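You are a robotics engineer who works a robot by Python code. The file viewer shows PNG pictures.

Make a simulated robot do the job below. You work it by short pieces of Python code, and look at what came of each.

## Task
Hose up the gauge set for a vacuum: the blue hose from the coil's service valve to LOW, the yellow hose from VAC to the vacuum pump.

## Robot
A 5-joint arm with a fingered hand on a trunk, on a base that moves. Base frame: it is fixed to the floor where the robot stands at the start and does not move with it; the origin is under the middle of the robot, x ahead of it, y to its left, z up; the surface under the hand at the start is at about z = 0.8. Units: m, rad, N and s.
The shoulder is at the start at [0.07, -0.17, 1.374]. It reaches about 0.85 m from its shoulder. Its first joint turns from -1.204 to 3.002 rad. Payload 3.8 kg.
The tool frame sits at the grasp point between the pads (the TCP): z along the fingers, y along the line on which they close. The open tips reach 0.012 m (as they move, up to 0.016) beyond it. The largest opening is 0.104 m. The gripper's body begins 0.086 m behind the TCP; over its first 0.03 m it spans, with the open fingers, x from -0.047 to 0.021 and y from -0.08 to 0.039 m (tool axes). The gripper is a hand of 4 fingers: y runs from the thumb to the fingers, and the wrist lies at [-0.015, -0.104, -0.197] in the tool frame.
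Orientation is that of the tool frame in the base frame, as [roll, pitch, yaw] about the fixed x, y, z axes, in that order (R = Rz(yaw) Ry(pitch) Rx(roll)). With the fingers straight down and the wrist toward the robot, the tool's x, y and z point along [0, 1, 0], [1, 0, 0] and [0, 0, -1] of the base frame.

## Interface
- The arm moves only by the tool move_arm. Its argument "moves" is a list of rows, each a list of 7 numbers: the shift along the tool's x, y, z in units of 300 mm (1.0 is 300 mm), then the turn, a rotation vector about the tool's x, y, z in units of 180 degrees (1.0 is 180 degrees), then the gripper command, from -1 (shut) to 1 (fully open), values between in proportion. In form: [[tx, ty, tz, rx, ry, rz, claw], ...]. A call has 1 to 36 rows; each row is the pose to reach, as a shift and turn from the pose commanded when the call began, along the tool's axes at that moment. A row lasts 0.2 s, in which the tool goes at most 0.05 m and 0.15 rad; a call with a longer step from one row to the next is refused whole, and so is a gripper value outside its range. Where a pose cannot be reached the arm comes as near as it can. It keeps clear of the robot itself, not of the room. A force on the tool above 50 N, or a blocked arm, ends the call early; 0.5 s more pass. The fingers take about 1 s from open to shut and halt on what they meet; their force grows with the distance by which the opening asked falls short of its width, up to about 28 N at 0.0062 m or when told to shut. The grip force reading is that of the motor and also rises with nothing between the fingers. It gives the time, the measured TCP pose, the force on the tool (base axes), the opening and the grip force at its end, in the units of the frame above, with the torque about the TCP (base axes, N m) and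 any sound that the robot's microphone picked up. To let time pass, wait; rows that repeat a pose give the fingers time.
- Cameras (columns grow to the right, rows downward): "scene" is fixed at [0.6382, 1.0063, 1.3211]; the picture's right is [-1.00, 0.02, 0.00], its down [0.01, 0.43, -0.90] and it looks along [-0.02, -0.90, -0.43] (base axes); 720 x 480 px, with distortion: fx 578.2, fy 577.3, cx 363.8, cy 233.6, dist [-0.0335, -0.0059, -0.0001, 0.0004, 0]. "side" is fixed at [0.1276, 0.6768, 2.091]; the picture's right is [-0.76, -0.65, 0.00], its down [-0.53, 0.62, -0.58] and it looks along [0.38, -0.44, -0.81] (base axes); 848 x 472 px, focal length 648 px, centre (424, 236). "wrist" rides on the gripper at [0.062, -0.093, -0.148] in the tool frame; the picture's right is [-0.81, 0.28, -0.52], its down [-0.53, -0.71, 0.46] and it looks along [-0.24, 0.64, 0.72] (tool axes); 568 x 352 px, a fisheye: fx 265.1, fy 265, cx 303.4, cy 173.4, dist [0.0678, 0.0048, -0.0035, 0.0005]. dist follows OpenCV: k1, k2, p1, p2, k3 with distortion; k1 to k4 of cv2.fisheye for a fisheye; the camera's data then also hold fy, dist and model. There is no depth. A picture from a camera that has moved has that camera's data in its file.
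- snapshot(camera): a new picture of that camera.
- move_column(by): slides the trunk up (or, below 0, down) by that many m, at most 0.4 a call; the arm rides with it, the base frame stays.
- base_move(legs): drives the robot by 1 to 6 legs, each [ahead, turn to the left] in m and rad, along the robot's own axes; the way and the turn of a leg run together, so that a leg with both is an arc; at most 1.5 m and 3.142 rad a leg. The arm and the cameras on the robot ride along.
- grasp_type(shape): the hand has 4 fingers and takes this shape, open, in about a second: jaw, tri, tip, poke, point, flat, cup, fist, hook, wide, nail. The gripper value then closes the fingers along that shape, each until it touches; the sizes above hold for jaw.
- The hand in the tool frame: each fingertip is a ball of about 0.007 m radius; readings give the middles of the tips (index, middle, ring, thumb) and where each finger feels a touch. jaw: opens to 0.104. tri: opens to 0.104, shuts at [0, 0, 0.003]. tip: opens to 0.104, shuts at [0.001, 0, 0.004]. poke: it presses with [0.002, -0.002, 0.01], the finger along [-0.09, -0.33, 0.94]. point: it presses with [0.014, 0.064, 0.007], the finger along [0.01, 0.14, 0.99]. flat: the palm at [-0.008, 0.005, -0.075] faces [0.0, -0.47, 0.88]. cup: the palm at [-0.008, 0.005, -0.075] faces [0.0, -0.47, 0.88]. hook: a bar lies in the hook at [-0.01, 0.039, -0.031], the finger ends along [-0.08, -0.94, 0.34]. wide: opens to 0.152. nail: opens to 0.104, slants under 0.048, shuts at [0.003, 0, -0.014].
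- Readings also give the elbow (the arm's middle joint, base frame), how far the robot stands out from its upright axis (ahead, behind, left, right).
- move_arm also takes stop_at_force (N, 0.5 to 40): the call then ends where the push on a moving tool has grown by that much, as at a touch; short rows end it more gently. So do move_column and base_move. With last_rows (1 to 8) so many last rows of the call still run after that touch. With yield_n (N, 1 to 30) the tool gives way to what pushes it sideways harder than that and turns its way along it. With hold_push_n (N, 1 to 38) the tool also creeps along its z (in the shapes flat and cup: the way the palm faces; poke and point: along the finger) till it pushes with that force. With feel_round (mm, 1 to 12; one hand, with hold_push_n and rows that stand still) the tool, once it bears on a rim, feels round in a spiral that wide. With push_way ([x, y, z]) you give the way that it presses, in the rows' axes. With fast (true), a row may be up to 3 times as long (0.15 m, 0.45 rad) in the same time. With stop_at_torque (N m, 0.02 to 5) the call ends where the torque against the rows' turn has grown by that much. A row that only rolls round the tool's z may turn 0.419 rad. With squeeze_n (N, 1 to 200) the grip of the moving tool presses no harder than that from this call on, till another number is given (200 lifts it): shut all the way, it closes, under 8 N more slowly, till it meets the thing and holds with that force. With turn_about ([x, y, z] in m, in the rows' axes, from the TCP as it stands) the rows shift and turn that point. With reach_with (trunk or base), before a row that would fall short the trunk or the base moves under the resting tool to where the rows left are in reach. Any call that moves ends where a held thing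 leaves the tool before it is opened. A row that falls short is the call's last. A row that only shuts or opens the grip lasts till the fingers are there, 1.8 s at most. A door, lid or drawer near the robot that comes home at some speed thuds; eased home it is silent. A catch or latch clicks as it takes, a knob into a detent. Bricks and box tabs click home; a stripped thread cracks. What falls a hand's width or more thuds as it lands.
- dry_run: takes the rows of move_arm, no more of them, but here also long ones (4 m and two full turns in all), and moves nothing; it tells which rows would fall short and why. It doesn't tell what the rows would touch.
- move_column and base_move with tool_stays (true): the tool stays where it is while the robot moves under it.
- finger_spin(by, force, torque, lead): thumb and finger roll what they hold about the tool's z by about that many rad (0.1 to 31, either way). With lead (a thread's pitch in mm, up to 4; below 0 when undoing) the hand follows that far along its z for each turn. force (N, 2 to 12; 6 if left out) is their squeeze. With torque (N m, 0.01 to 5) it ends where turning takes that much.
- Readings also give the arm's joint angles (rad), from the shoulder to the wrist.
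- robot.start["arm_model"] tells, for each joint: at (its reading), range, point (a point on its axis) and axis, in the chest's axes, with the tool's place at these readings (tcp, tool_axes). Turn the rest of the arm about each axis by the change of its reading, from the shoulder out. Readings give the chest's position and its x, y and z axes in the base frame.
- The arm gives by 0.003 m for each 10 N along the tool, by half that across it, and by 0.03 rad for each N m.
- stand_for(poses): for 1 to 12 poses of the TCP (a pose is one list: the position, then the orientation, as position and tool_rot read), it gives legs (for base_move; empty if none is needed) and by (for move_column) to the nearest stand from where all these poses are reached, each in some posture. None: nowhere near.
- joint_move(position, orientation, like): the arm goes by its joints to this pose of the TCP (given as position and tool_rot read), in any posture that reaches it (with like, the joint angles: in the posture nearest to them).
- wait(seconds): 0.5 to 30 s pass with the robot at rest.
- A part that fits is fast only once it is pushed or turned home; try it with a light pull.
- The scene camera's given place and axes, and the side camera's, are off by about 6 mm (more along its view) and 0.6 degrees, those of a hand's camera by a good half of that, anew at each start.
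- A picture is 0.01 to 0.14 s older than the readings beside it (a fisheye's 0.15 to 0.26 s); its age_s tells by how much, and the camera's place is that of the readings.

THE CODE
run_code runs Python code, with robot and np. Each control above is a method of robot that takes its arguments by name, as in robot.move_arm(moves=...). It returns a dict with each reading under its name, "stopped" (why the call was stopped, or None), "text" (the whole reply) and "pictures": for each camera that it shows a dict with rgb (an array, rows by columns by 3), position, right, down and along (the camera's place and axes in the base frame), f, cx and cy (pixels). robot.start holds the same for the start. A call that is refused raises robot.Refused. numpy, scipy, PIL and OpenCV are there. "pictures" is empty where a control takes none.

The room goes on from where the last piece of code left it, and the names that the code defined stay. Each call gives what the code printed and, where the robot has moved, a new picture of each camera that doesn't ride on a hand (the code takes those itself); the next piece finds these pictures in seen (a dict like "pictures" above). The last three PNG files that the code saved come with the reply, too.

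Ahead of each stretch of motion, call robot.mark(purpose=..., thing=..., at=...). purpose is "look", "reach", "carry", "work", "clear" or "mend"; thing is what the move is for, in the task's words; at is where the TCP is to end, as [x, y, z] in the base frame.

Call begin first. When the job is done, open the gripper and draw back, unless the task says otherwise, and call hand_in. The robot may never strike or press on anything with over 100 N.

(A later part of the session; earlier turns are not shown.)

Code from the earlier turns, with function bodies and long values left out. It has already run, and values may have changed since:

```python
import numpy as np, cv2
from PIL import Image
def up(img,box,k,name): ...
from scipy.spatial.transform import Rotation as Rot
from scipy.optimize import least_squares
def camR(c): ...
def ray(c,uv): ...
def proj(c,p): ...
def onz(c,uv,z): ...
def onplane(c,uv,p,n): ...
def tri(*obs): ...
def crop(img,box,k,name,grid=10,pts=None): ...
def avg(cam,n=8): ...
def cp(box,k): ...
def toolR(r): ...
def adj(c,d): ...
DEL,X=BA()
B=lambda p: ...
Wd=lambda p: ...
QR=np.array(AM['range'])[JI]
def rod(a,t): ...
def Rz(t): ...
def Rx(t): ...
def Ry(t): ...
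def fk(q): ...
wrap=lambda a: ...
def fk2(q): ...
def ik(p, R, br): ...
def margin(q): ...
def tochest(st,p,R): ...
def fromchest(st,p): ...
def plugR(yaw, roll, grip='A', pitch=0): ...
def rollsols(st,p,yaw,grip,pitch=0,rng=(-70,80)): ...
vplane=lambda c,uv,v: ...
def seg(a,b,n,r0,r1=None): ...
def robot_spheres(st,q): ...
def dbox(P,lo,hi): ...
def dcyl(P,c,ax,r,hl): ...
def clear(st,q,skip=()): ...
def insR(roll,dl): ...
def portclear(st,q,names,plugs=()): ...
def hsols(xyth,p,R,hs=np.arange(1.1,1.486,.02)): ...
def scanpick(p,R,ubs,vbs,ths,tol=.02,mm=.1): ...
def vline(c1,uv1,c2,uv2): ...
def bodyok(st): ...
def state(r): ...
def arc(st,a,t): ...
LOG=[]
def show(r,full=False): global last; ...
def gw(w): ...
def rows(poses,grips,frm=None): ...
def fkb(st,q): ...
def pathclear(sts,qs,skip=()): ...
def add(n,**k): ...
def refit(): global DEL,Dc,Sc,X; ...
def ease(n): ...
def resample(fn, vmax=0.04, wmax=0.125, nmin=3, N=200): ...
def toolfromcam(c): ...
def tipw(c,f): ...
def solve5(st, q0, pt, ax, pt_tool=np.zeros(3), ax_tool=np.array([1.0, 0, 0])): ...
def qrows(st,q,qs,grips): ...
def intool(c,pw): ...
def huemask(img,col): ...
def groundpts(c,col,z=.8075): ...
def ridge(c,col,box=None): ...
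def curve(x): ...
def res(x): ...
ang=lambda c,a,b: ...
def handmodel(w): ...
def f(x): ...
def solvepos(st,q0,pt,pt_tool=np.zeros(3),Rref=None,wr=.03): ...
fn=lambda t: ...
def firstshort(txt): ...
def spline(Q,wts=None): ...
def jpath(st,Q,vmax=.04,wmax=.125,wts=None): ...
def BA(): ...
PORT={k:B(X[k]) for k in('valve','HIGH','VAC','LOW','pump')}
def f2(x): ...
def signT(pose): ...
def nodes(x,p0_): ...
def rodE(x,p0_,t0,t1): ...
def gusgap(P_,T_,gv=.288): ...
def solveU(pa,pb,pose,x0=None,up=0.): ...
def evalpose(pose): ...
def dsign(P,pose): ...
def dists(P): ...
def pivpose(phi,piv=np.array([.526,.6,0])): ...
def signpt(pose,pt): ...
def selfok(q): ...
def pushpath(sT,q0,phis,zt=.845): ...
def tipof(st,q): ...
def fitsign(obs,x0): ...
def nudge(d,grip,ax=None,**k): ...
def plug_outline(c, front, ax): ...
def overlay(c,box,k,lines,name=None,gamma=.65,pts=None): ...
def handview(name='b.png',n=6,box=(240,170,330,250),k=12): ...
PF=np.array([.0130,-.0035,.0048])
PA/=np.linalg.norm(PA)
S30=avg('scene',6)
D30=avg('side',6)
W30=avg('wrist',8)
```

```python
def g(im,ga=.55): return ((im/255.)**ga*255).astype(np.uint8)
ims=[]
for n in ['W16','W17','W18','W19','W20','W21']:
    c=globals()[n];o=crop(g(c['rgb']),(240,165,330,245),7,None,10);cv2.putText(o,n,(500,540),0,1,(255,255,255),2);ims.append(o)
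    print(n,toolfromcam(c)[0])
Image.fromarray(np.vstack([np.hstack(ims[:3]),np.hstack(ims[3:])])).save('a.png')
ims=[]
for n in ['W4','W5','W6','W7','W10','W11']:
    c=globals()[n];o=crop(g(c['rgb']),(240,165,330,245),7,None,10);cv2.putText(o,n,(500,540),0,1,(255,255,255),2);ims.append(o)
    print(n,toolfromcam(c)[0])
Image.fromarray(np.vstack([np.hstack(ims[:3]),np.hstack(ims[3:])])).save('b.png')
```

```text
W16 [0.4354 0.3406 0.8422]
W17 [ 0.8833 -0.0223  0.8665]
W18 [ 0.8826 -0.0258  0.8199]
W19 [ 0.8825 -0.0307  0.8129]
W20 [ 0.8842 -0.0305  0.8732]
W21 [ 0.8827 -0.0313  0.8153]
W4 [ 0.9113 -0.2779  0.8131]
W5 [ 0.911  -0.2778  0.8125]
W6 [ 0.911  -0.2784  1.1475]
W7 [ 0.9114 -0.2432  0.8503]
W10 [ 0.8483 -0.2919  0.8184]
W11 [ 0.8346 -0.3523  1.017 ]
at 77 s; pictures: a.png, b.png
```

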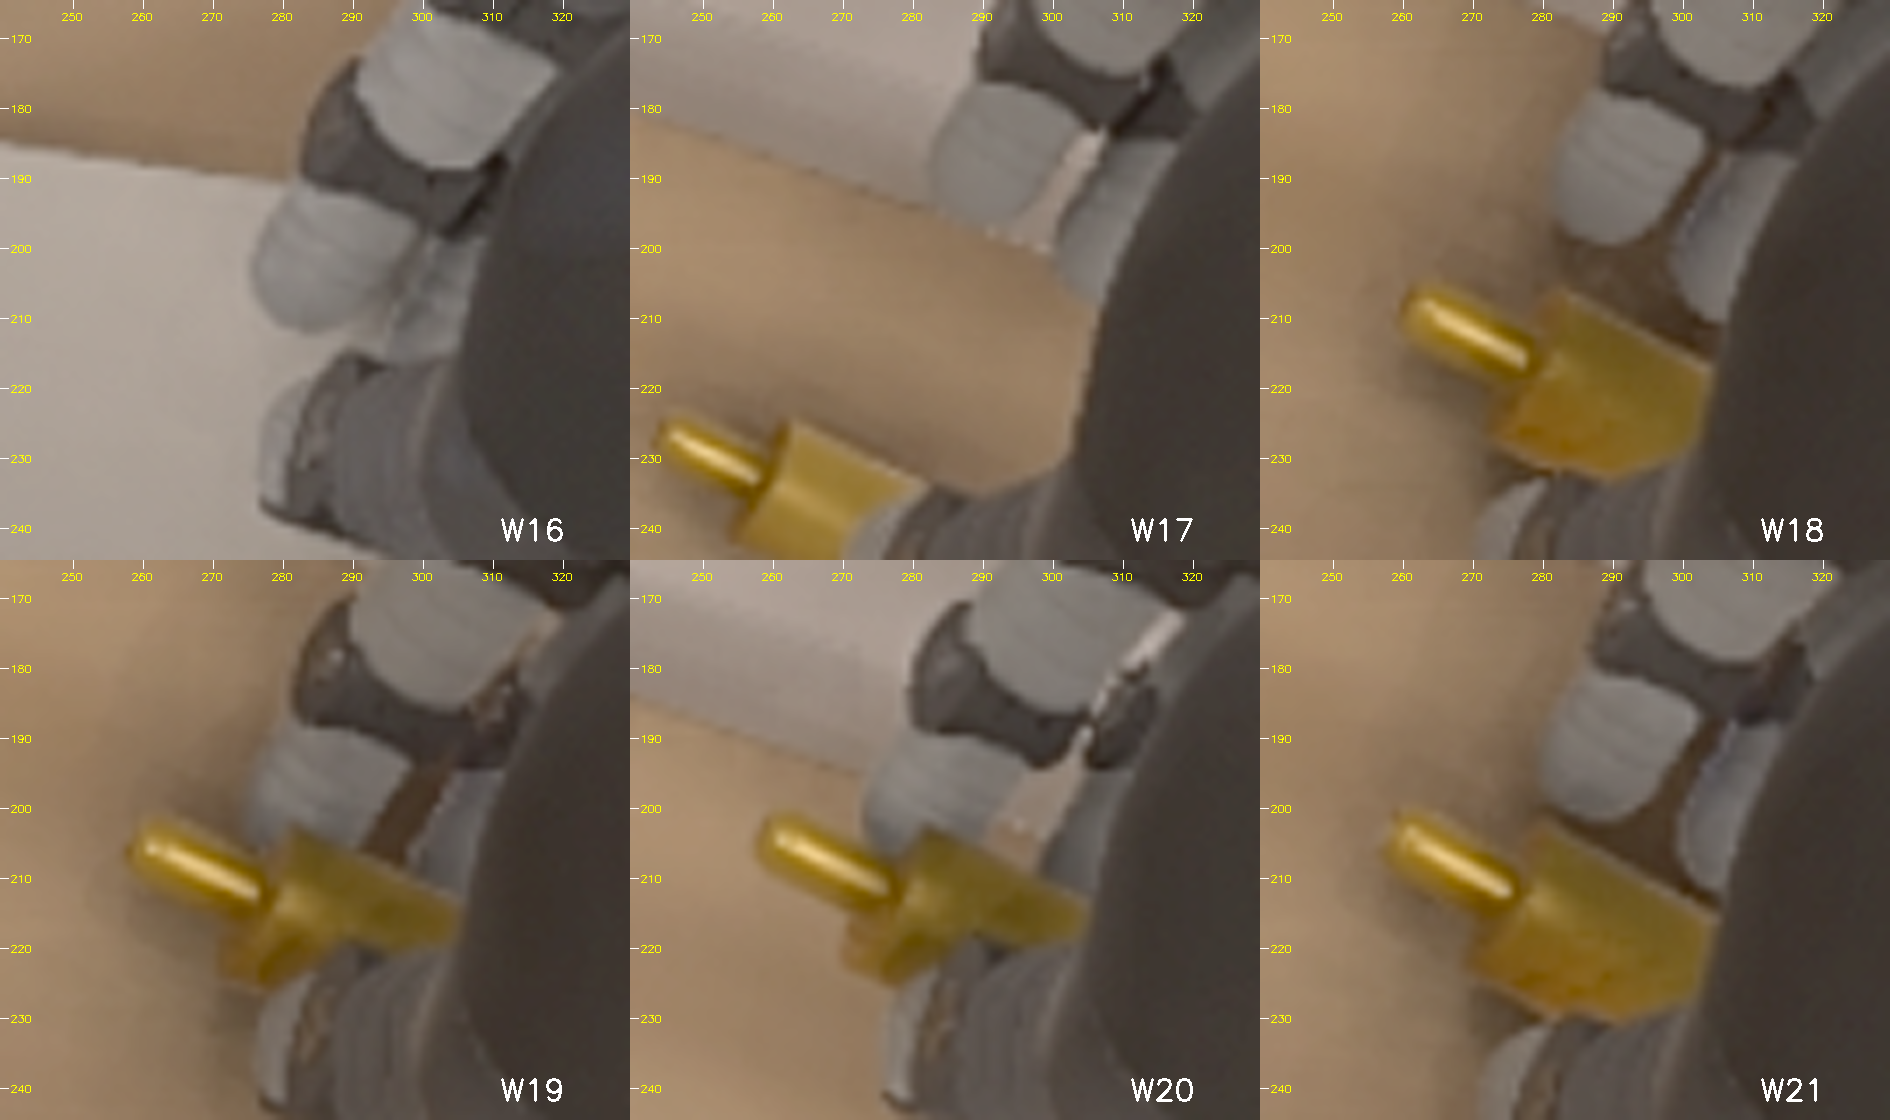

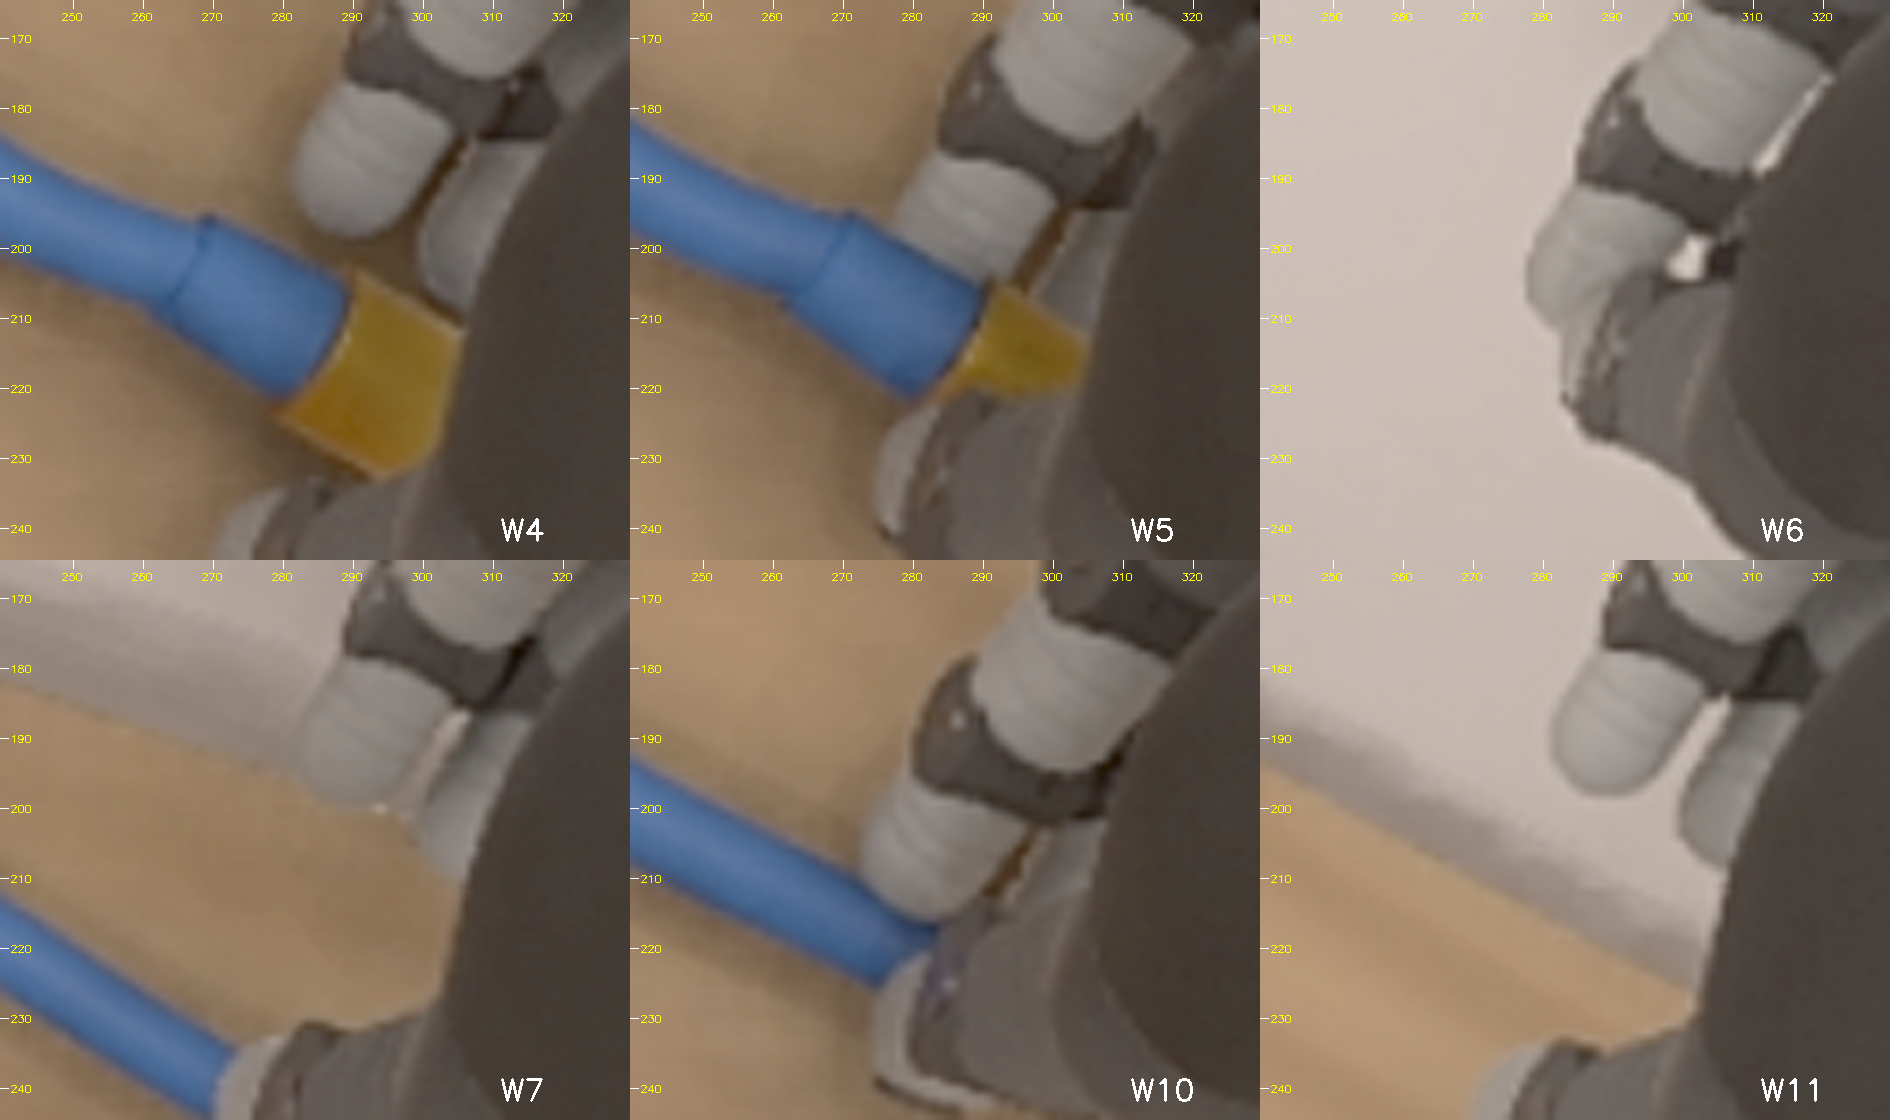

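```python
W30c=adj(W30,DEL['W'])
zf=.8108
f=B(onz(W30c,(260.5,227.5),zf));t=B(onz(W30c,(246.5,220),zf));b=B(onz(W30c,(286,243),zf))
print(f,t,b,np.degrees(np.arctan2(*(t-b)[1::-1])))
ax=(t-b)/np.linalg.norm(t-b)
overlay(W30c,(230,195,330,270),12,plug_outline(W30c,Wd(f),Wd(ax)),'a.png')
print(PF,PA,QR)
```

```text
[ 0.8775 -0.1163  0.8108] [ 0.8803 -0.1035  0.8108] [ 0.8704 -0.1404  0.8108] 74.94777244574301
[ 0.013  -0.0035  0.0048] [ 0.9956 -0.0398  0.0846] [[-1.1519  2.9671]
 [-0.4014  2.5656]
 [ 0.0349  2.5133]
 [-2.0071  2.0071]
 [-3.002   3.002 ]]
at 77 s; pictures: a.png
```

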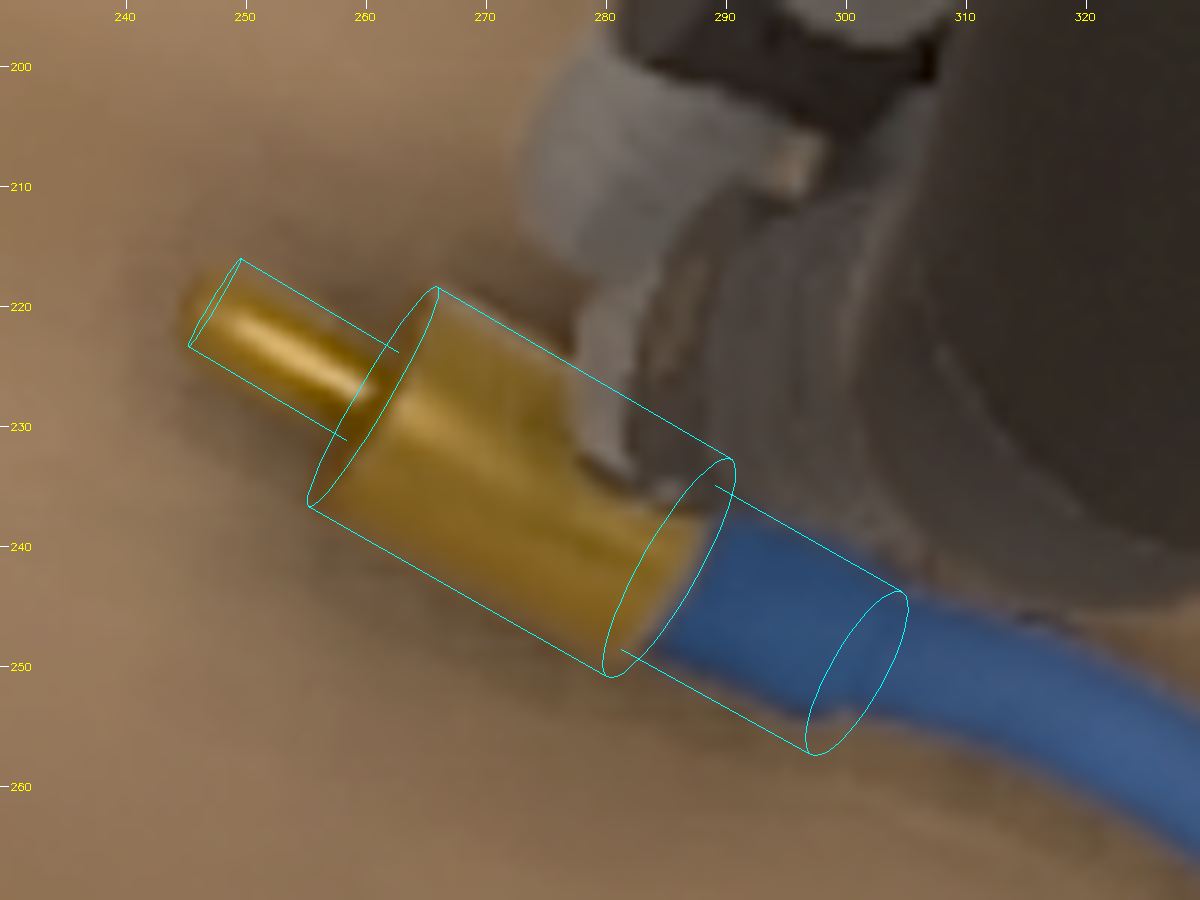

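```python
st,q,p,R=state(last)
pm,Rm=fkb(st,q);print('model-meas',pm-p)
print('front in tool now',R.T@(f-p))
axp=np.array([np.cos(np.radians(77)),np.sin(np.radians(77)),0])
tg=f-axp*.019;tg[2]=.8135
def ypr(R):
    x=R[:,0];return np.degrees([np.arctan2(x[1],x[0]),np.arcsin(x[2]),np.arcsin(R[2,1])])
for h in np.arange(1.16,1.45,.02):
    s=(st[0],st[1],st[2],h)
    Rt=plugR(np.radians(77),0,'A',0)
    q1=solvepos(s,q,tg,Rref=Rt);p1,R1=fkb(s,q1)
    print('%.2f'%h,q1.round(3),'err',np.linalg.norm(p1-tg).round(4),'yaw,pitch,roll',ypr(R1).round(1),'self',round(selfok(q1),2),pathclear([s],[q1],skip=('table',)))
```

```text
model-meas [0.0008 0.0001 0.    ]
front in tool now [ 0.0111 -0.0005  0.0395]
1.16 [-1.122  1.365  1.845 -1.929  2.431] err 0.0 yaw,pitch,roll [ 51.7 -15.6  49.6] self 1.31 {'coil': -0.027, 'wall': 0.045}
1.18 [-1.122  1.348  1.831 -1.836  2.432] err 0.0 yaw,pitch,roll [ 54.  -15.5  45.3] self 1.3 {'coil': -0.024, 'wall': 0.044}
1.20 [-1.122  1.332  1.811 -1.737  2.431] err 0.0 yaw,pitch,roll [ 56.3 -15.2  41.1] self 1.28 {'coil': -0.022, 'wall': 0.043}
1.22 [-1.122  1.316  1.786 -1.632  2.429] err 0.0 yaw,pitch,roll [ 58.6 -14.7  36.8] self 1.27 {'coil': -0.02, 'wall': 0.043}
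1.24 [-1.122  1.3    1.754 -1.518  2.426] err 0.0 yaw,pitch,roll [ 61.  -14.   32.4] self 1.25 {'coil': -0.015, 'wall': 0.042}
1.26 [-1.122  1.284  1.716 -1.394  2.423] err 0.0 yaw,pitch,roll [ 63.4 -12.9  27.9] self 1.23 {'coil': -0.009, 'wall': 0.042}
1.28 [-1.122  1.269  1.67  -1.255  2.42 ] err 0.0 yaw,pitch,roll [ 66.  -11.5  23.1] self 1.22 {'coil': -0.002, 'wall': 0.042}
1.30 [-1.122  1.253  1.613 -1.095  2.417] err 0.0 yaw,pitch,roll [68.7 -9.6 17.9] self 1.2 {'coil': 0.008, 'wall': 0.039}
1.32 [-1.122  1.238  1.537 -0.897  2.414] err 0.0 yaw,pitch,roll [71.8 -6.8 11.9] self 1.19 {'coil': 0.021, 'wall': 0.034}
1.34 [-1.122  1.223  1.416 -0.598  2.414] err 0.0 yaw,pitch,roll [75.8 -1.9  3.6] self 1.17 {'coil': 0.043, 'wall': 0.028}
1.36 [-1.011  1.125  1.305 -0.458  2.28 ] err 0.0 yaw,pitch,roll [77.6  0.9  1.1] self 1.07 {'coil': 0.055, 'wall': 0.026}
1.38 [-0.891  1.029  1.224 -0.439  2.138] err 0.0 yaw,pitch,roll [77.7  1.1  1.8] self 0.98 {'coil': 0.055, 'wall': 0.027}
1.40 [-0.784  0.95   1.133 -0.412  2.019] err 0.0 yaw,pitch,roll [77.6  0.9  2.1] self 0.91 {'coil': 0.054, 'wall': 0.027}
1.42 [-0.683  0.884  1.028 -0.374  1.915] err 0.0 yaw,pitch,roll [77.5  0.7  2.2] self 0.85 {'coil': 0.053, 'wall': 0.027}
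1.44 [-0.58   0.825  0.905 -0.322  1.817] err 0.0 yaw,pitch,roll [77.3  0.5  2.2] self 0.79 {'coil': 0.052, 'wall': 0.027}
at 77 s; pictures: none, as the robot has not moved
```

```python
def solvew(st,q0,pt,Rref,wts=(.03,.1,.03),pt_tool=np.zeros(3)):
    # position exact; orientation error weighted about the tool's x,y,z
    def res(q):
        p_,R_=fkb(st,q);return np.r_[(p_+R_@pt_tool-pt)/.01,np.array(wts)*Rot.from_matrix(Rref.T@R_).as_rotvec()]
    return least_squares(res,np.clip(q0,QR[:,0]+.031,QR[:,1]-.031),bounds=(QR[:,0]+.03,QR[:,1]-.03),xtol=1e-12,ftol=1e-12).x
off=pm-p
Rt=plugR(np.radians(77),np.radians(1),'A',0)
qs=[];qq=q
for z in(.849,.838,.826,.818,.809):
    qq=solvew(st,qq,np.r_[tg[:2],z]+off,Rt);qs.append(qq);p1,R1=fkb(st,qq)
    print(z,qq.round(3),ypr(R1).round(1),p1.round(4))
mv=qrows(st,q,qs,gw(.031))
print(np.round(mv,3))
print(robot.dry_run(moves=mv)['text'])
```

```text
0.849 [-0.976  1.098  1.289 -0.465  2.222] [78.3  0.2  1.7] [ 0.874  -0.1347  0.849 ]
0.838 [-0.91   1.046  1.245 -0.458  2.144] [78.3  0.2  2.1] [ 0.874  -0.1347  0.838 ]
0.826 [-0.843  0.995  1.193 -0.445  2.07 ] [78.1  0.1  2.3] [ 0.874  -0.1347  0.826 ]
0.818 [-0.801  0.965  1.156 -0.433  2.025] [78.   0.1  2.4] [ 0.874  -0.1347  0.818 ]
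0.809 [-0.755  0.933  1.112 -0.417  1.977] [77.9  0.1  2.5] [ 0.874  -0.1347  0.809 ]
[[-0.015 -0.005 -0.001 -0.016 -0.026 -0.004 -0.404]
 [-0.018 -0.004  0.036 -0.018 -0.027 -0.003 -0.404]
 [-0.021 -0.004  0.076 -0.019 -0.027 -0.003 -0.404]
 [-0.024 -0.003  0.102 -0.02  -0.027 -0.002 -0.404]
 [-0.026 -0.003  0.132 -0.02  -0.027 -0.002 -0.404]]
every row is in reach
fingertips at the last pose, as now bent (base frame): [[0.884, -0.026, 0.806], [0.883, -0.044, 0.807], [0.869, -0.059, 0.867], [0.877, -0.035, 0.808]]
at 77 s; pictures: scene, side
```

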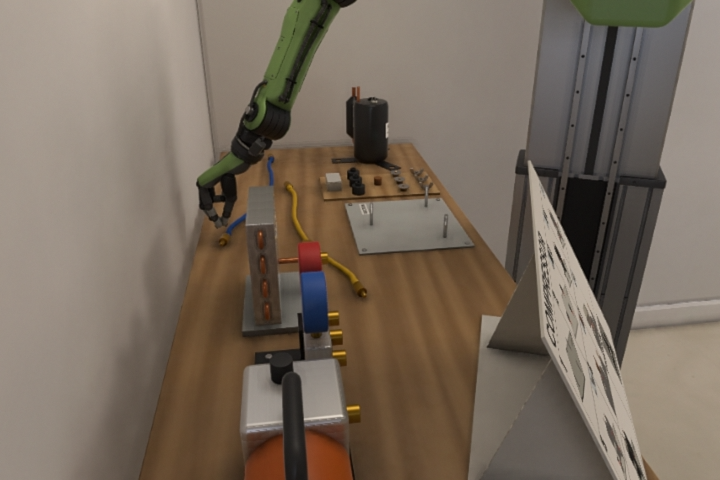

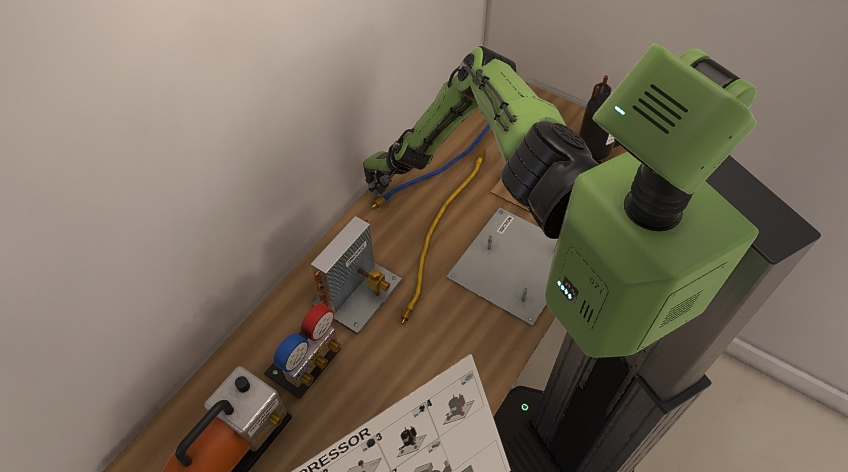

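```python
robot.mark(purpose='mend',thing='blue hose, near plug',at=[float(x) for x in Wd(tg)])
r=robot.move_arm(moves=mv,stop_at_force=3)
st,q,p,R=show(r)
PF=np.array([.019,-.0035,.003]);PA=np.array([1.,0,0])
W31,W31c=handview('a.png')
```

```text
t 79.4 stopped stopped in row 5: the force on the tool changed by as much as was asked; the commanded pose now lies on the row's line, as far along as the tool got | base [0.2215 0.0598] hd 64.2 h 1.4015 q [-0.773  0.942  1.129 -0.424  1.986]
  tcp [ 0.8706 -0.1347  0.8128] x [ 0.2038  0.979  -0.002 ] y [ 0.9782 -0.2036  0.0406] F [0.3434 0.3635 0.7   ] M [0.0145 0.0386 0.03  ] w 0.0301 gf 0.1
   fingertips: [[0.0092, 0.0215, 0.0044], [-0.009, 0.0234, 0.0033], [-0.0255, -0.0062, -0.0559], [0.0002, -0.0239, 0.0034]]
   touch: [-, -, -, [0.0041, -0.0272, 0.0118]]
   joints allow a turn about the tool's z of: [0.0, 0.0]
   stopped in row 5: the force on the tool changed by as much as was asked; the commanded pose now lies on the row's line, as far along as the tool got
at 79 s; pictures: scene, side, a.png
```

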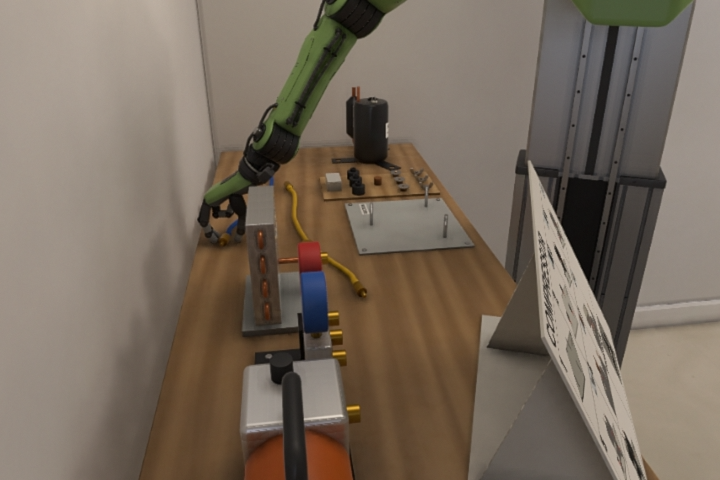

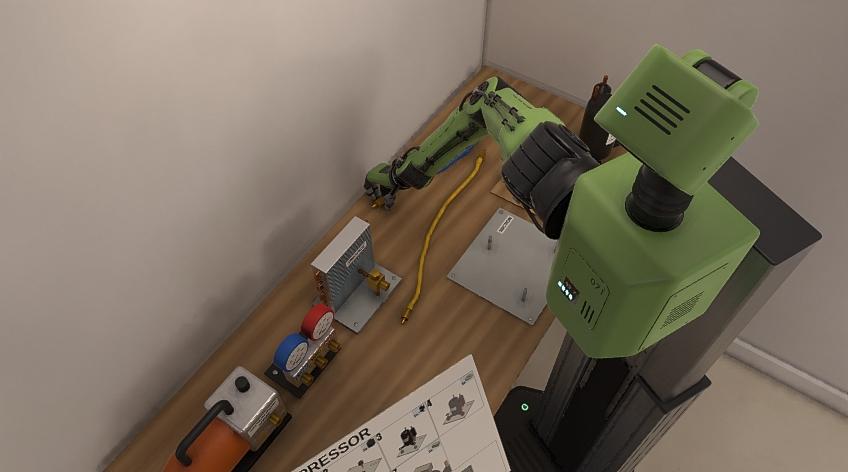

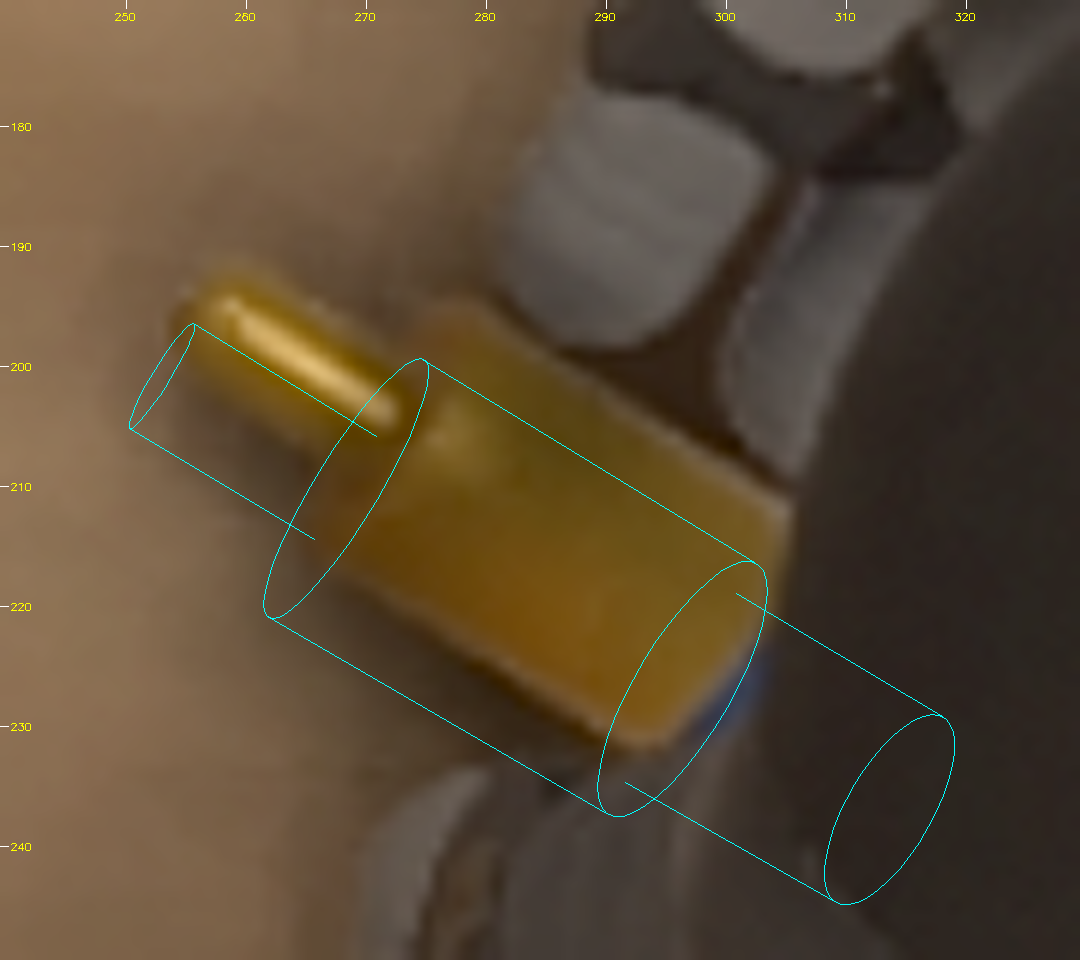

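```python
st,q,p,R=state(last);pm,Rm=fkb(st,q)
q1=solvew(st,q,pm+Rm[:,1]*.002+np.array([0,0,-.0018]),plugR(np.radians(77.5),np.radians(1),'A',0))
mv=qrows(st,q,[q1,q1,q1],[gw(.024),-1,-1])
r=robot.move_arm(moves=mv,squeeze_n=20)
st,q,p,R=show(r)
W32,W32c=handview('a.png')
```

```text
t 80.5 stopped None | base [0.2214 0.0598] hd 64.2 h 1.4016 q [-0.759  0.935  1.11  -0.407  1.981]
  tcp [ 0.8717 -0.1352  0.8115] x [0.2058 0.9786 0.007 ] y [ 0.9777 -0.2059  0.0406] F [-0.698  -0.8263  2.2   ] M [-0.0199  0.0023  0.02  ] w 0.0183 gf 19.9
   mean force: [-0.13, -0.47, 1.11]
   fingertips: [[0.0083, 0.0163, 0.0033], [-0.0091, 0.0148, 0.003], [-0.0253, -0.0062, -0.0629], [0.0005, -0.0109, 0.001]]
   touch: [[0.0076, 0.0111, 0.0031], [-0.0074, 0.0113, 0.0023], -, [0.0008, -0.0061, 0.0019]]
   joints allow a turn about the tool's z of: [0.0, 0.0]
at 81 s; pictures: scene, side, a.png
```

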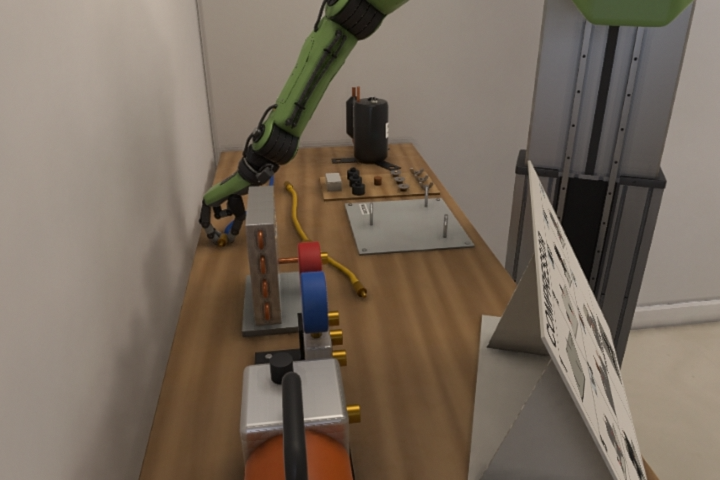

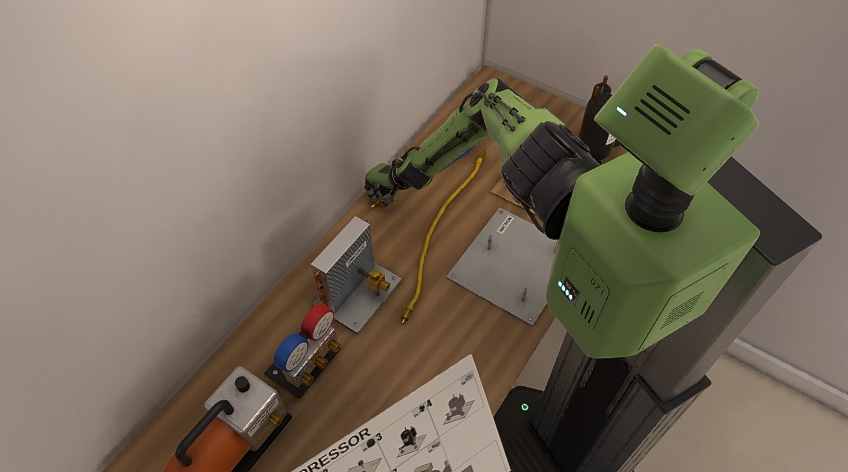

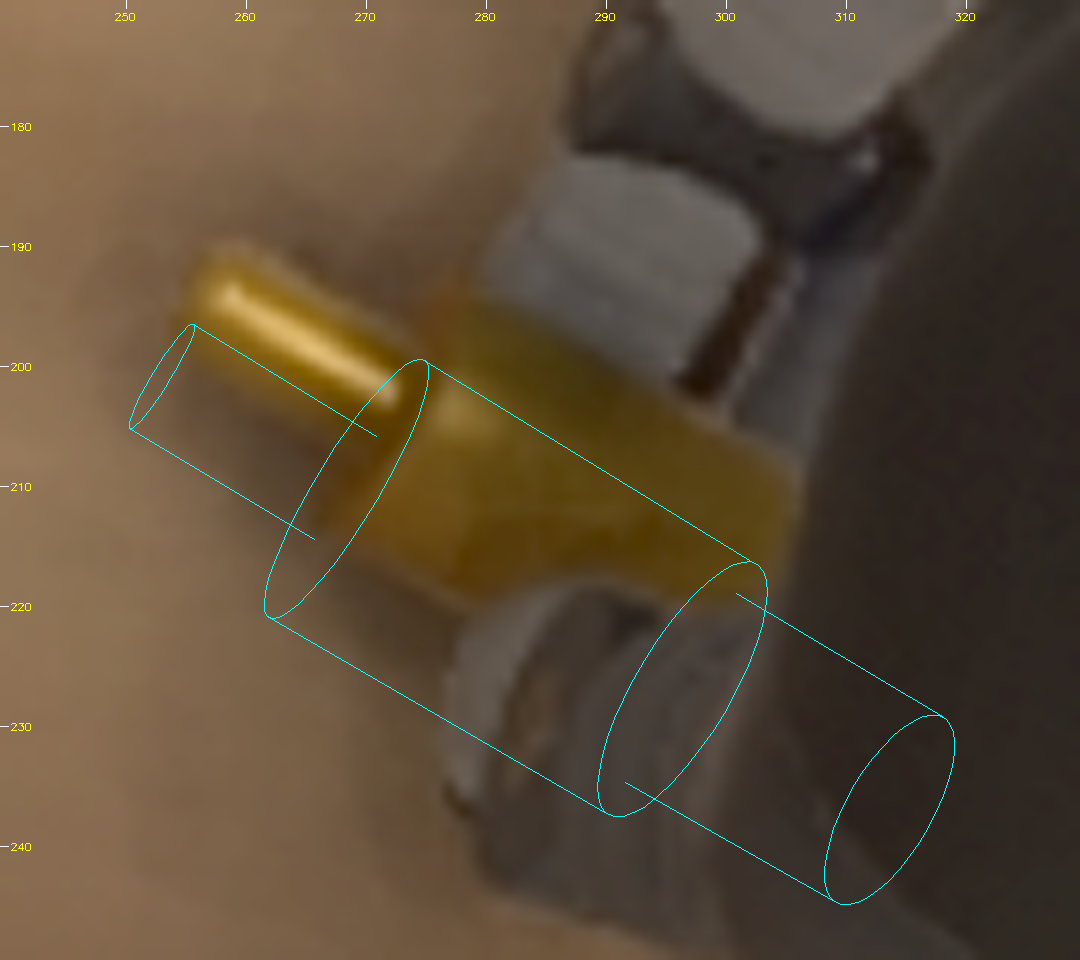

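```python
st,q,p,R=state(last)
PFt=np.array([.017,.0025,.0024])
for h in(1.40,1.42,1.44,1.46,1.48):
    s=(st[0],st[1],st[2],h)
    for d in(-.025,0):
        for yaw in(0,-10):
            pt=PORT['LOW']+[d,0,0]-np.array([.017,0,0])
            for br,r0,qq in rollsols(s,pt,np.radians(yaw),'A'):
                print(h,d,yaw,'br',br,'roll %.1f'%np.degrees(r0),qq.round(2),'self %.2f'%selfok(qq),pathclear([s],[qq],skip=()),'port %.3f'%portclear(s,qq,['VAC','pump']))
print(PORT)
```

```text
1.4 -0.025 0 br 0 roll 20.3 [ 0.25  0.14  1.45 -1.96  2.64] self 0.28 {'sign': 0.063, 'gauge': 0.04, 'pump': 0.06, 'table': 0.05} port 0.025
1.4 0 0 br 0 roll 17.7 [ 0.32  0.18  1.35 -1.96  2.61] self 0.32 {'sign': 0.072, 'gauge': 0.015, 'pump': 0.043, 'table': 0.051} port 0.003
1.42 -0.025 0 br 0 roll 20.7 [ 0.25  0.14  1.39 -1.89  2.64] self 0.28 {'sign': 0.063, 'gauge': 0.04, 'pump': 0.06, 'table': 0.05} port 0.025
1.42 -0.025 -10 br 0 roll 15.7 [ 0.32  0.13  1.28 -1.95  2.8 ] self 0.27 {'sign': 0.059, 'gauge': 0.039, 'pump': 0.055, 'table': 0.052} port 0.031
1.42 0 0 br 0 roll 18.1 [ 0.31  0.17  1.28 -1.89  2.61] self 0.31 {'sign': 0.075, 'gauge': 0.015, 'pump': 0.043, 'table': 0.051} port 0.003
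1.42 0 -10 br 0 roll 13.0 [ 0.4   0.16  1.14 -1.94  2.78] self 0.30 {'sign': 0.075, 'gauge': 0.013, 'pump': 0.038, 'table': 0.053} port 0.007
1.44 -0.025 0 br 0 roll 21.1 [ 0.25  0.14  1.32 -1.81  2.64] self 0.28 {'sign': 0.065, 'gauge': 0.04, 'pump': 0.061, 'table': 0.05} port 0.025
1.44 -0.025 -10 br 0 roll 16.2 [ 0.32  0.12  1.21 -1.87  2.81] self 0.26 {'sign': 0.063, 'gauge': 0.039, 'pump': 0.056, 'table': 0.051} port 0.031
1.44 0 0 br 0 roll 18.6 [ 0.31  0.17  1.21 -1.81  2.62] self 0.31 {'sign': 0.078, 'gauge': 0.015, 'pump': 0.043, 'table': 0.051} port 0.003
1.44 0 -10 br 0 roll 13.6 [ 0.4   0.15  1.07 -1.86  2.78] self 0.29 {'sign': 0.08, 'gauge': 0.013, 'pump': 0.038, 'table': 0.052} port 0.007
1.46 -0.025 0 br 0 roll 21.6 [ 0.25  0.13  1.25 -1.73  2.64] self 0.27 {'sign': 0.07, 'gauge': 0.04, 'pump': 0.061, 'table': 0.05} port 0.025
1.46 -0.025 -10 br 0 roll 16.8 [ 0.33  0.12  1.13 -1.79  2.81] self 0.26 {'sign': 0.07, 'gauge': 0.039, 'pump': 0.056, 'table': 0.051} port 0.031
1.46 0 0 br 0 roll 19.2 [ 0.32  0.16  1.13 -1.73  2.62] self 0.30 {'gauge': 0.015, 'pump': 0.044, 'table': 0.05} port 0.003
1.46 0 -10 br 0 roll 14.2 [ 0.41  0.15  0.98 -1.77  2.78] self 0.29 {'gauge': 0.013, 'pump': 0.039, 'table': 0.052} port 0.007
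1.48 -0.025 0 br 0 roll 22.1 [ 0.26  0.13  1.16 -1.65  2.64] self 0.27 {'sign': 0.079, 'gauge': 0.04, 'pump': 0.061, 'table': 0.049} port 0.025
1.48 -0.025 -10 br 0 roll 17.4 [ 0.34  0.12  1.04 -1.7   2.81] self 0.26 {'gauge': 0.039, 'pump': 0.057, 'table': 0.051} port 0.031
1.48 0 0 br 0 roll 19.8 [ 0.33  0.16  1.04 -1.64  2.62] self 0.30 {'gauge': 0.015, 'pump': 0.044, 'table': 0.05} port 0.002
1.48 0 -10 br 0 roll 15.0 [ 0.43  0.15  0.89 -1.68  2.78] self 0.29 {'gauge': 0.014, 'pump': 0.04, 'table': 0.052} port 0.007
{'valve': array([0.6856, 0.0895, 0.869 ]), 'HIGH': array([0.6857, 0.2641, 0.8695]), 'VAC': array([0.6854, 0.3079, 0.8697]), 'LOW': array([0.6854, 0.3516, 0.8695]), 'pump': array([0.6823, 0.4499, 0.8695])}
at 81 s; pictures: none, as the robot has not moved
```

```python
robot.mark(purpose='carry',thing='blue hose, near plug, to LOW',at=[float(x) for x in Wd(PORT['LOW']-[.045,0,0])])
r=robot.move_column(by=.06)
st,q,p,R=show(r)
PF=np.array([.017,.002,.002]);PA=np.array([1.,0,0])
W33,W33c=handview('a.png',n=4)
```

```text
t 81.8 stopped None | base [0.2212 0.0616] hd 64.2 h 1.4632 q [-0.754  0.93   1.103 -0.403  1.976]
  tcp [ 0.8715 -0.1351  0.8708] x [0.2048 0.9788 0.005 ] y [ 0.978  -0.2048  0.0406] F [ 0.5735 -0.2666 -0.7   ] M [ 0.0528 -0.0664 -0.03  ] w 0.0174 gf 20.6
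   fingertips: [[0.0076, 0.0147, 0.003], [-0.0099, 0.0147, 0.001], [-0.0253, -0.0049, -0.0652], [0.0005, -0.0109, 0.001]]
   touch: [[0.008, 0.0112, 0.0022], [-0.0062, 0.0112, 0.0029], -, [0.001, -0.005, 0.0022]]
at 82 s; pictures: scene, side, a.png
```

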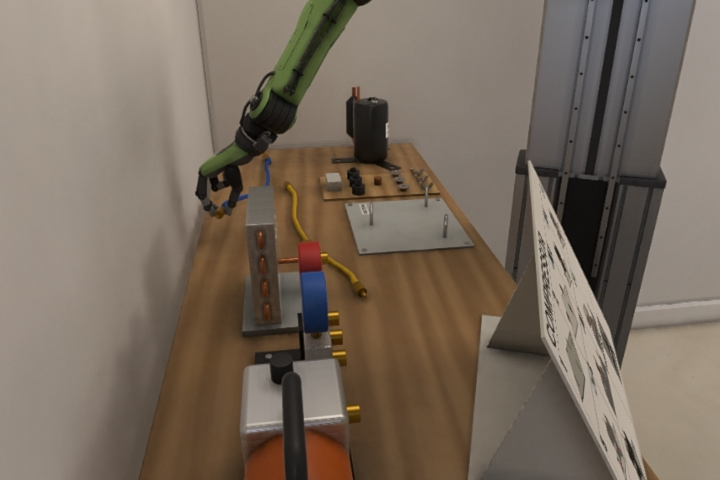

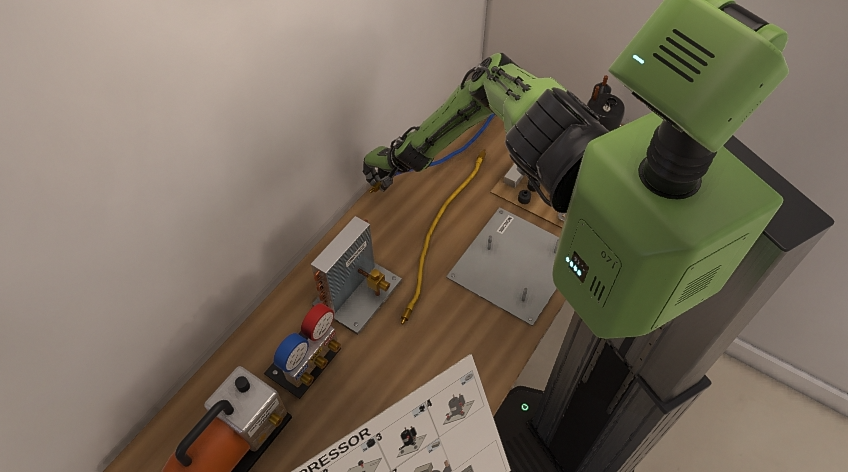

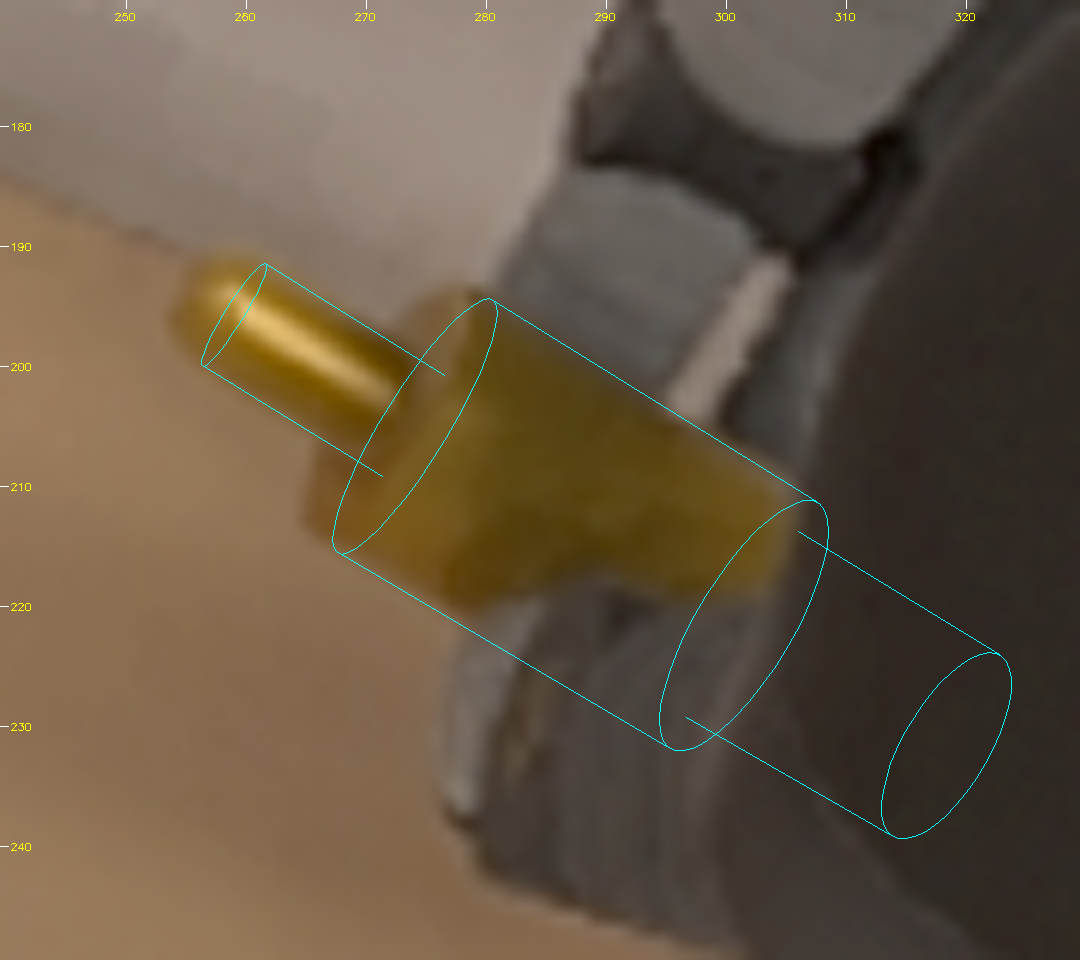

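```python
st,q,p,R=state(last);pm,Rm=fkb(st,q);print(pm-p)
WP=[((.76,-.095,.89),88),((.645,-.02,.895),90),((.605,.13,.895),80),((.60,.27,.885),40),((.632,.352,.872),-4)]
qq=q;Q=[q]
for pt,yaw in WP:
    qq=solvew(st,qq,np.array(pt),plugR(np.radians(yaw),np.radians(10),'A',np.radians(3)),wts=(.005,.05,.03));Q.append(qq);p1,R1=fkb(st,qq)
    print(pt,qq.round(2),ypr(R1).round(1),np.linalg.norm(p1-pt).round(4),'self %.2f'%selfok(qq),pathclear([st],[qq],skip=('table',)))
qs=jpath(st,Q,vmax=.035,wmax=.11)
print(len(qs))
for x in qs:
    p1,R1=fkb(st,x);print(x.round(2),p1.round(3),ypr(R1).round(0),'self %.2f'%selfok(x),pathclear([st],[x],skip=('table',)))
```

```text
[-0.0006  0.0011  0.    ]
(0.76, -0.095, 0.89) [-1.11  1.07  1.52 -0.4   2.16] [ 87.5   2.9 -11.2] 0.0 self 1.02 {}
(0.645, -0.02, 0.895) [-1.12  0.96  1.57  0.1   1.88] [106.   25.5 -19.6] 0.0 self 0.91 {'coil': 0.07, 'parts': 0.062}
(0.605, 0.13, 0.895) [-0.6   0.46  2.01 -1.31  1.59] [ 79.5   3.  -15.7] 0.0 self 0.42 {'coil': 0.044}
(0.6, 0.27, 0.885) [-0.15  0.2   1.75 -1.64  2.04] [ 39.4   2.9 -25.8] 0.0 self 0.34 {'gauge': 0.056}
(0.632, 0.352, 0.872) [ 0.17  0.11  1.36 -1.69  2.75] [ -4.8   2.5 -26.1] 0.0 self 0.25 {'sign': 0.062, 'gauge': 0.055, 'pump': 0.071}
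34
[-0.82  0.96  1.18 -0.43  2.02] [ 0.861 -0.13   0.878] [79.  0.  1.] self 0.92 {'coil': 0.065, 'wall': 0.038}
[-0.94  1.01  1.32 -0.47  2.1 ] [ 0.834 -0.121  0.887] [81.  0. -2.] self 0.97 {'coil': 0.071, 'wall': 0.063}
[-1.03  1.05  1.44 -0.47  2.14] [ 0.801 -0.11   0.89 ] [84.  1. -5.] self 1.00 {}
[-1.1   1.07  1.51 -0.42  2.16] [ 0.769 -0.098  0.89 ] [ 87.   2. -10.] self 1.02 {}
[-1.13  1.07  1.55 -0.34  2.14] [ 0.74  -0.086  0.889] [ 90.   5. -14.] self 1.02 {}
[-1.15  1.06  1.56 -0.25  2.1 ] [ 0.716 -0.073  0.888] [ 93.   9. -17.] self 1.01 {}
[-1.15  1.04  1.57 -0.15  2.05] [ 0.695 -0.06   0.888] [ 96.  13. -20.] self 0.99 {'coil': 0.073}
[-1.14  1.01  1.57 -0.05  2.  ] [ 0.675 -0.046  0.89 ] [100.  18. -21.] self 0.96 {'coil': 0.069, 'parts': 0.074}
[-1.13  0.98  1.56  0.05  1.93] [ 0.657 -0.031  0.893] [103.  22. -21.] self 0.93 {'coil': 0.068, 'parts': 0.065}
[-1.11  0.94  1.57  0.13  1.85] [ 0.638 -0.013  0.896] [108.  27. -19.] self 0.89 {'coil': 0.071, 'parts': 0.063}
[-1.08  0.88  1.61  0.13  1.73] [0.619 0.014 0.897] [113.  30. -15.] self 0.83 {'coil': 0.061, 'parts': 0.076}
[-1.02  0.8   1.7  -0.02  1.62] [0.608 0.046 0.892] [115.  28. -12.] self 0.75 {'coil': 0.043}
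[-0.96  0.74  1.79 -0.25  1.56] [0.607 0.07  0.886] [112.  23. -11.] self 0.69 {'coil': 0.036}
[-0.91  0.69  1.86 -0.46  1.53] [0.608 0.084 0.884] [108.  19. -11.] self 0.64 {'coil': 0.034}
[-0.85  0.64  1.91 -0.65  1.51] [0.609 0.094 0.885] [104.  14. -12.] self 0.60 {'coil': 0.034}
[-0.8   0.6   1.96 -0.83  1.51] [0.61  0.101 0.887] [ 99.  11. -13.] self 0.55 {'coil': 0.034}
[-0.75  0.56  1.99 -1.    1.53] [0.609 0.108 0.89 ] [ 93.   8. -13.] self 0.51 {'coil': 0.036}
[-0.69  0.51  2.01 -1.15  1.55] [0.608 0.115 0.893] [ 87.   5. -14.] self 0.47 {'coil': 0.039}
[-0.62  0.47  2.01 -1.27  1.58] [0.606 0.126 0.895] [ 81.   3. -15.] self 0.43 {'coil': 0.043}
[-0.56  0.43  2.   -1.38  1.62] [0.604 0.14  0.895] [ 75.   2. -17.] self 0.39 {'coil': 0.047}
[-0.49  0.38  1.98 -1.46  1.68] [0.602 0.158 0.894] [ 69.   2. -18.] self 0.35 {'coil': 0.054}
[-0.42  0.34  1.94 -1.52  1.73] [0.6   0.178 0.893] [ 63.   2. -19.] self 0.34 {'coil': 0.064}
[-0.35  0.3   1.9  -1.56  1.8 ] [0.599 0.201 0.891] [ 57.   2. -21.] self 0.36 {'gauge': 0.071, 'coil': 0.078}
[-0.28  0.26  1.85 -1.59  1.87] [0.599 0.225 0.888] [ 51.   3. -23.] self 0.38 {'gauge': 0.062}
[-0.21  0.23  1.8  -1.62  1.95] [0.599 0.249 0.887] [ 45.   3. -24.] self 0.37 {'gauge': 0.057}
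[-0.15  0.2   1.75 -1.64  2.04] [0.6   0.271 0.885] [ 39.   3. -26.] self 0.34 {'gauge': 0.056}
[-0.09  0.17  1.69 -1.65  2.13] [0.602 0.291 0.883] [ 33.   3. -27.] self 0.31 {'sign': 0.077, 'gauge': 0.057}
[-0.04  0.15  1.63 -1.66  2.23] [0.605 0.308 0.882] [ 27.   2. -28.] self 0.29 {'sign': 0.072, 'gauge': 0.058}
[ 0.01  0.14  1.58 -1.67  2.33] [0.609 0.321 0.88 ] [ 20.   2. -28.] self 0.28 {'sign': 0.068, 'gauge': 0.059}
[ 0.05  0.13  1.52 -1.68  2.43] [0.614 0.331 0.878] [ 14.   2. -28.] self 0.27 {'sign': 0.065, 'gauge': 0.059}
[ 0.09  0.12  1.47 -1.68  2.53] [0.62  0.34  0.876] [  8.   2. -27.] self 0.26 {'sign': 0.063, 'gauge': 0.059}
[ 0.13  0.12  1.42 -1.68  2.64] [0.626 0.346 0.874] [  2.   2. -27.] self 0.26 {'sign': 0.062, 'gauge': 0.058}
[ 0.16  0.12  1.37 -1.69  2.72] [0.63  0.35  0.872] [ -3.   2. -26.] self 0.26 {'sign': 0.062, 'gauge': 0.056, 'pump': 0.074}
[ 0.17  0.11  1.36 -1.69  2.75] [0.632 0.352 0.872] [ -5.   3. -26.] self 0.25 {'sign': 0.062, 'gauge': 0.055, 'pump': 0.071}
at 82 s; pictures: none, as the robot has not moved
```

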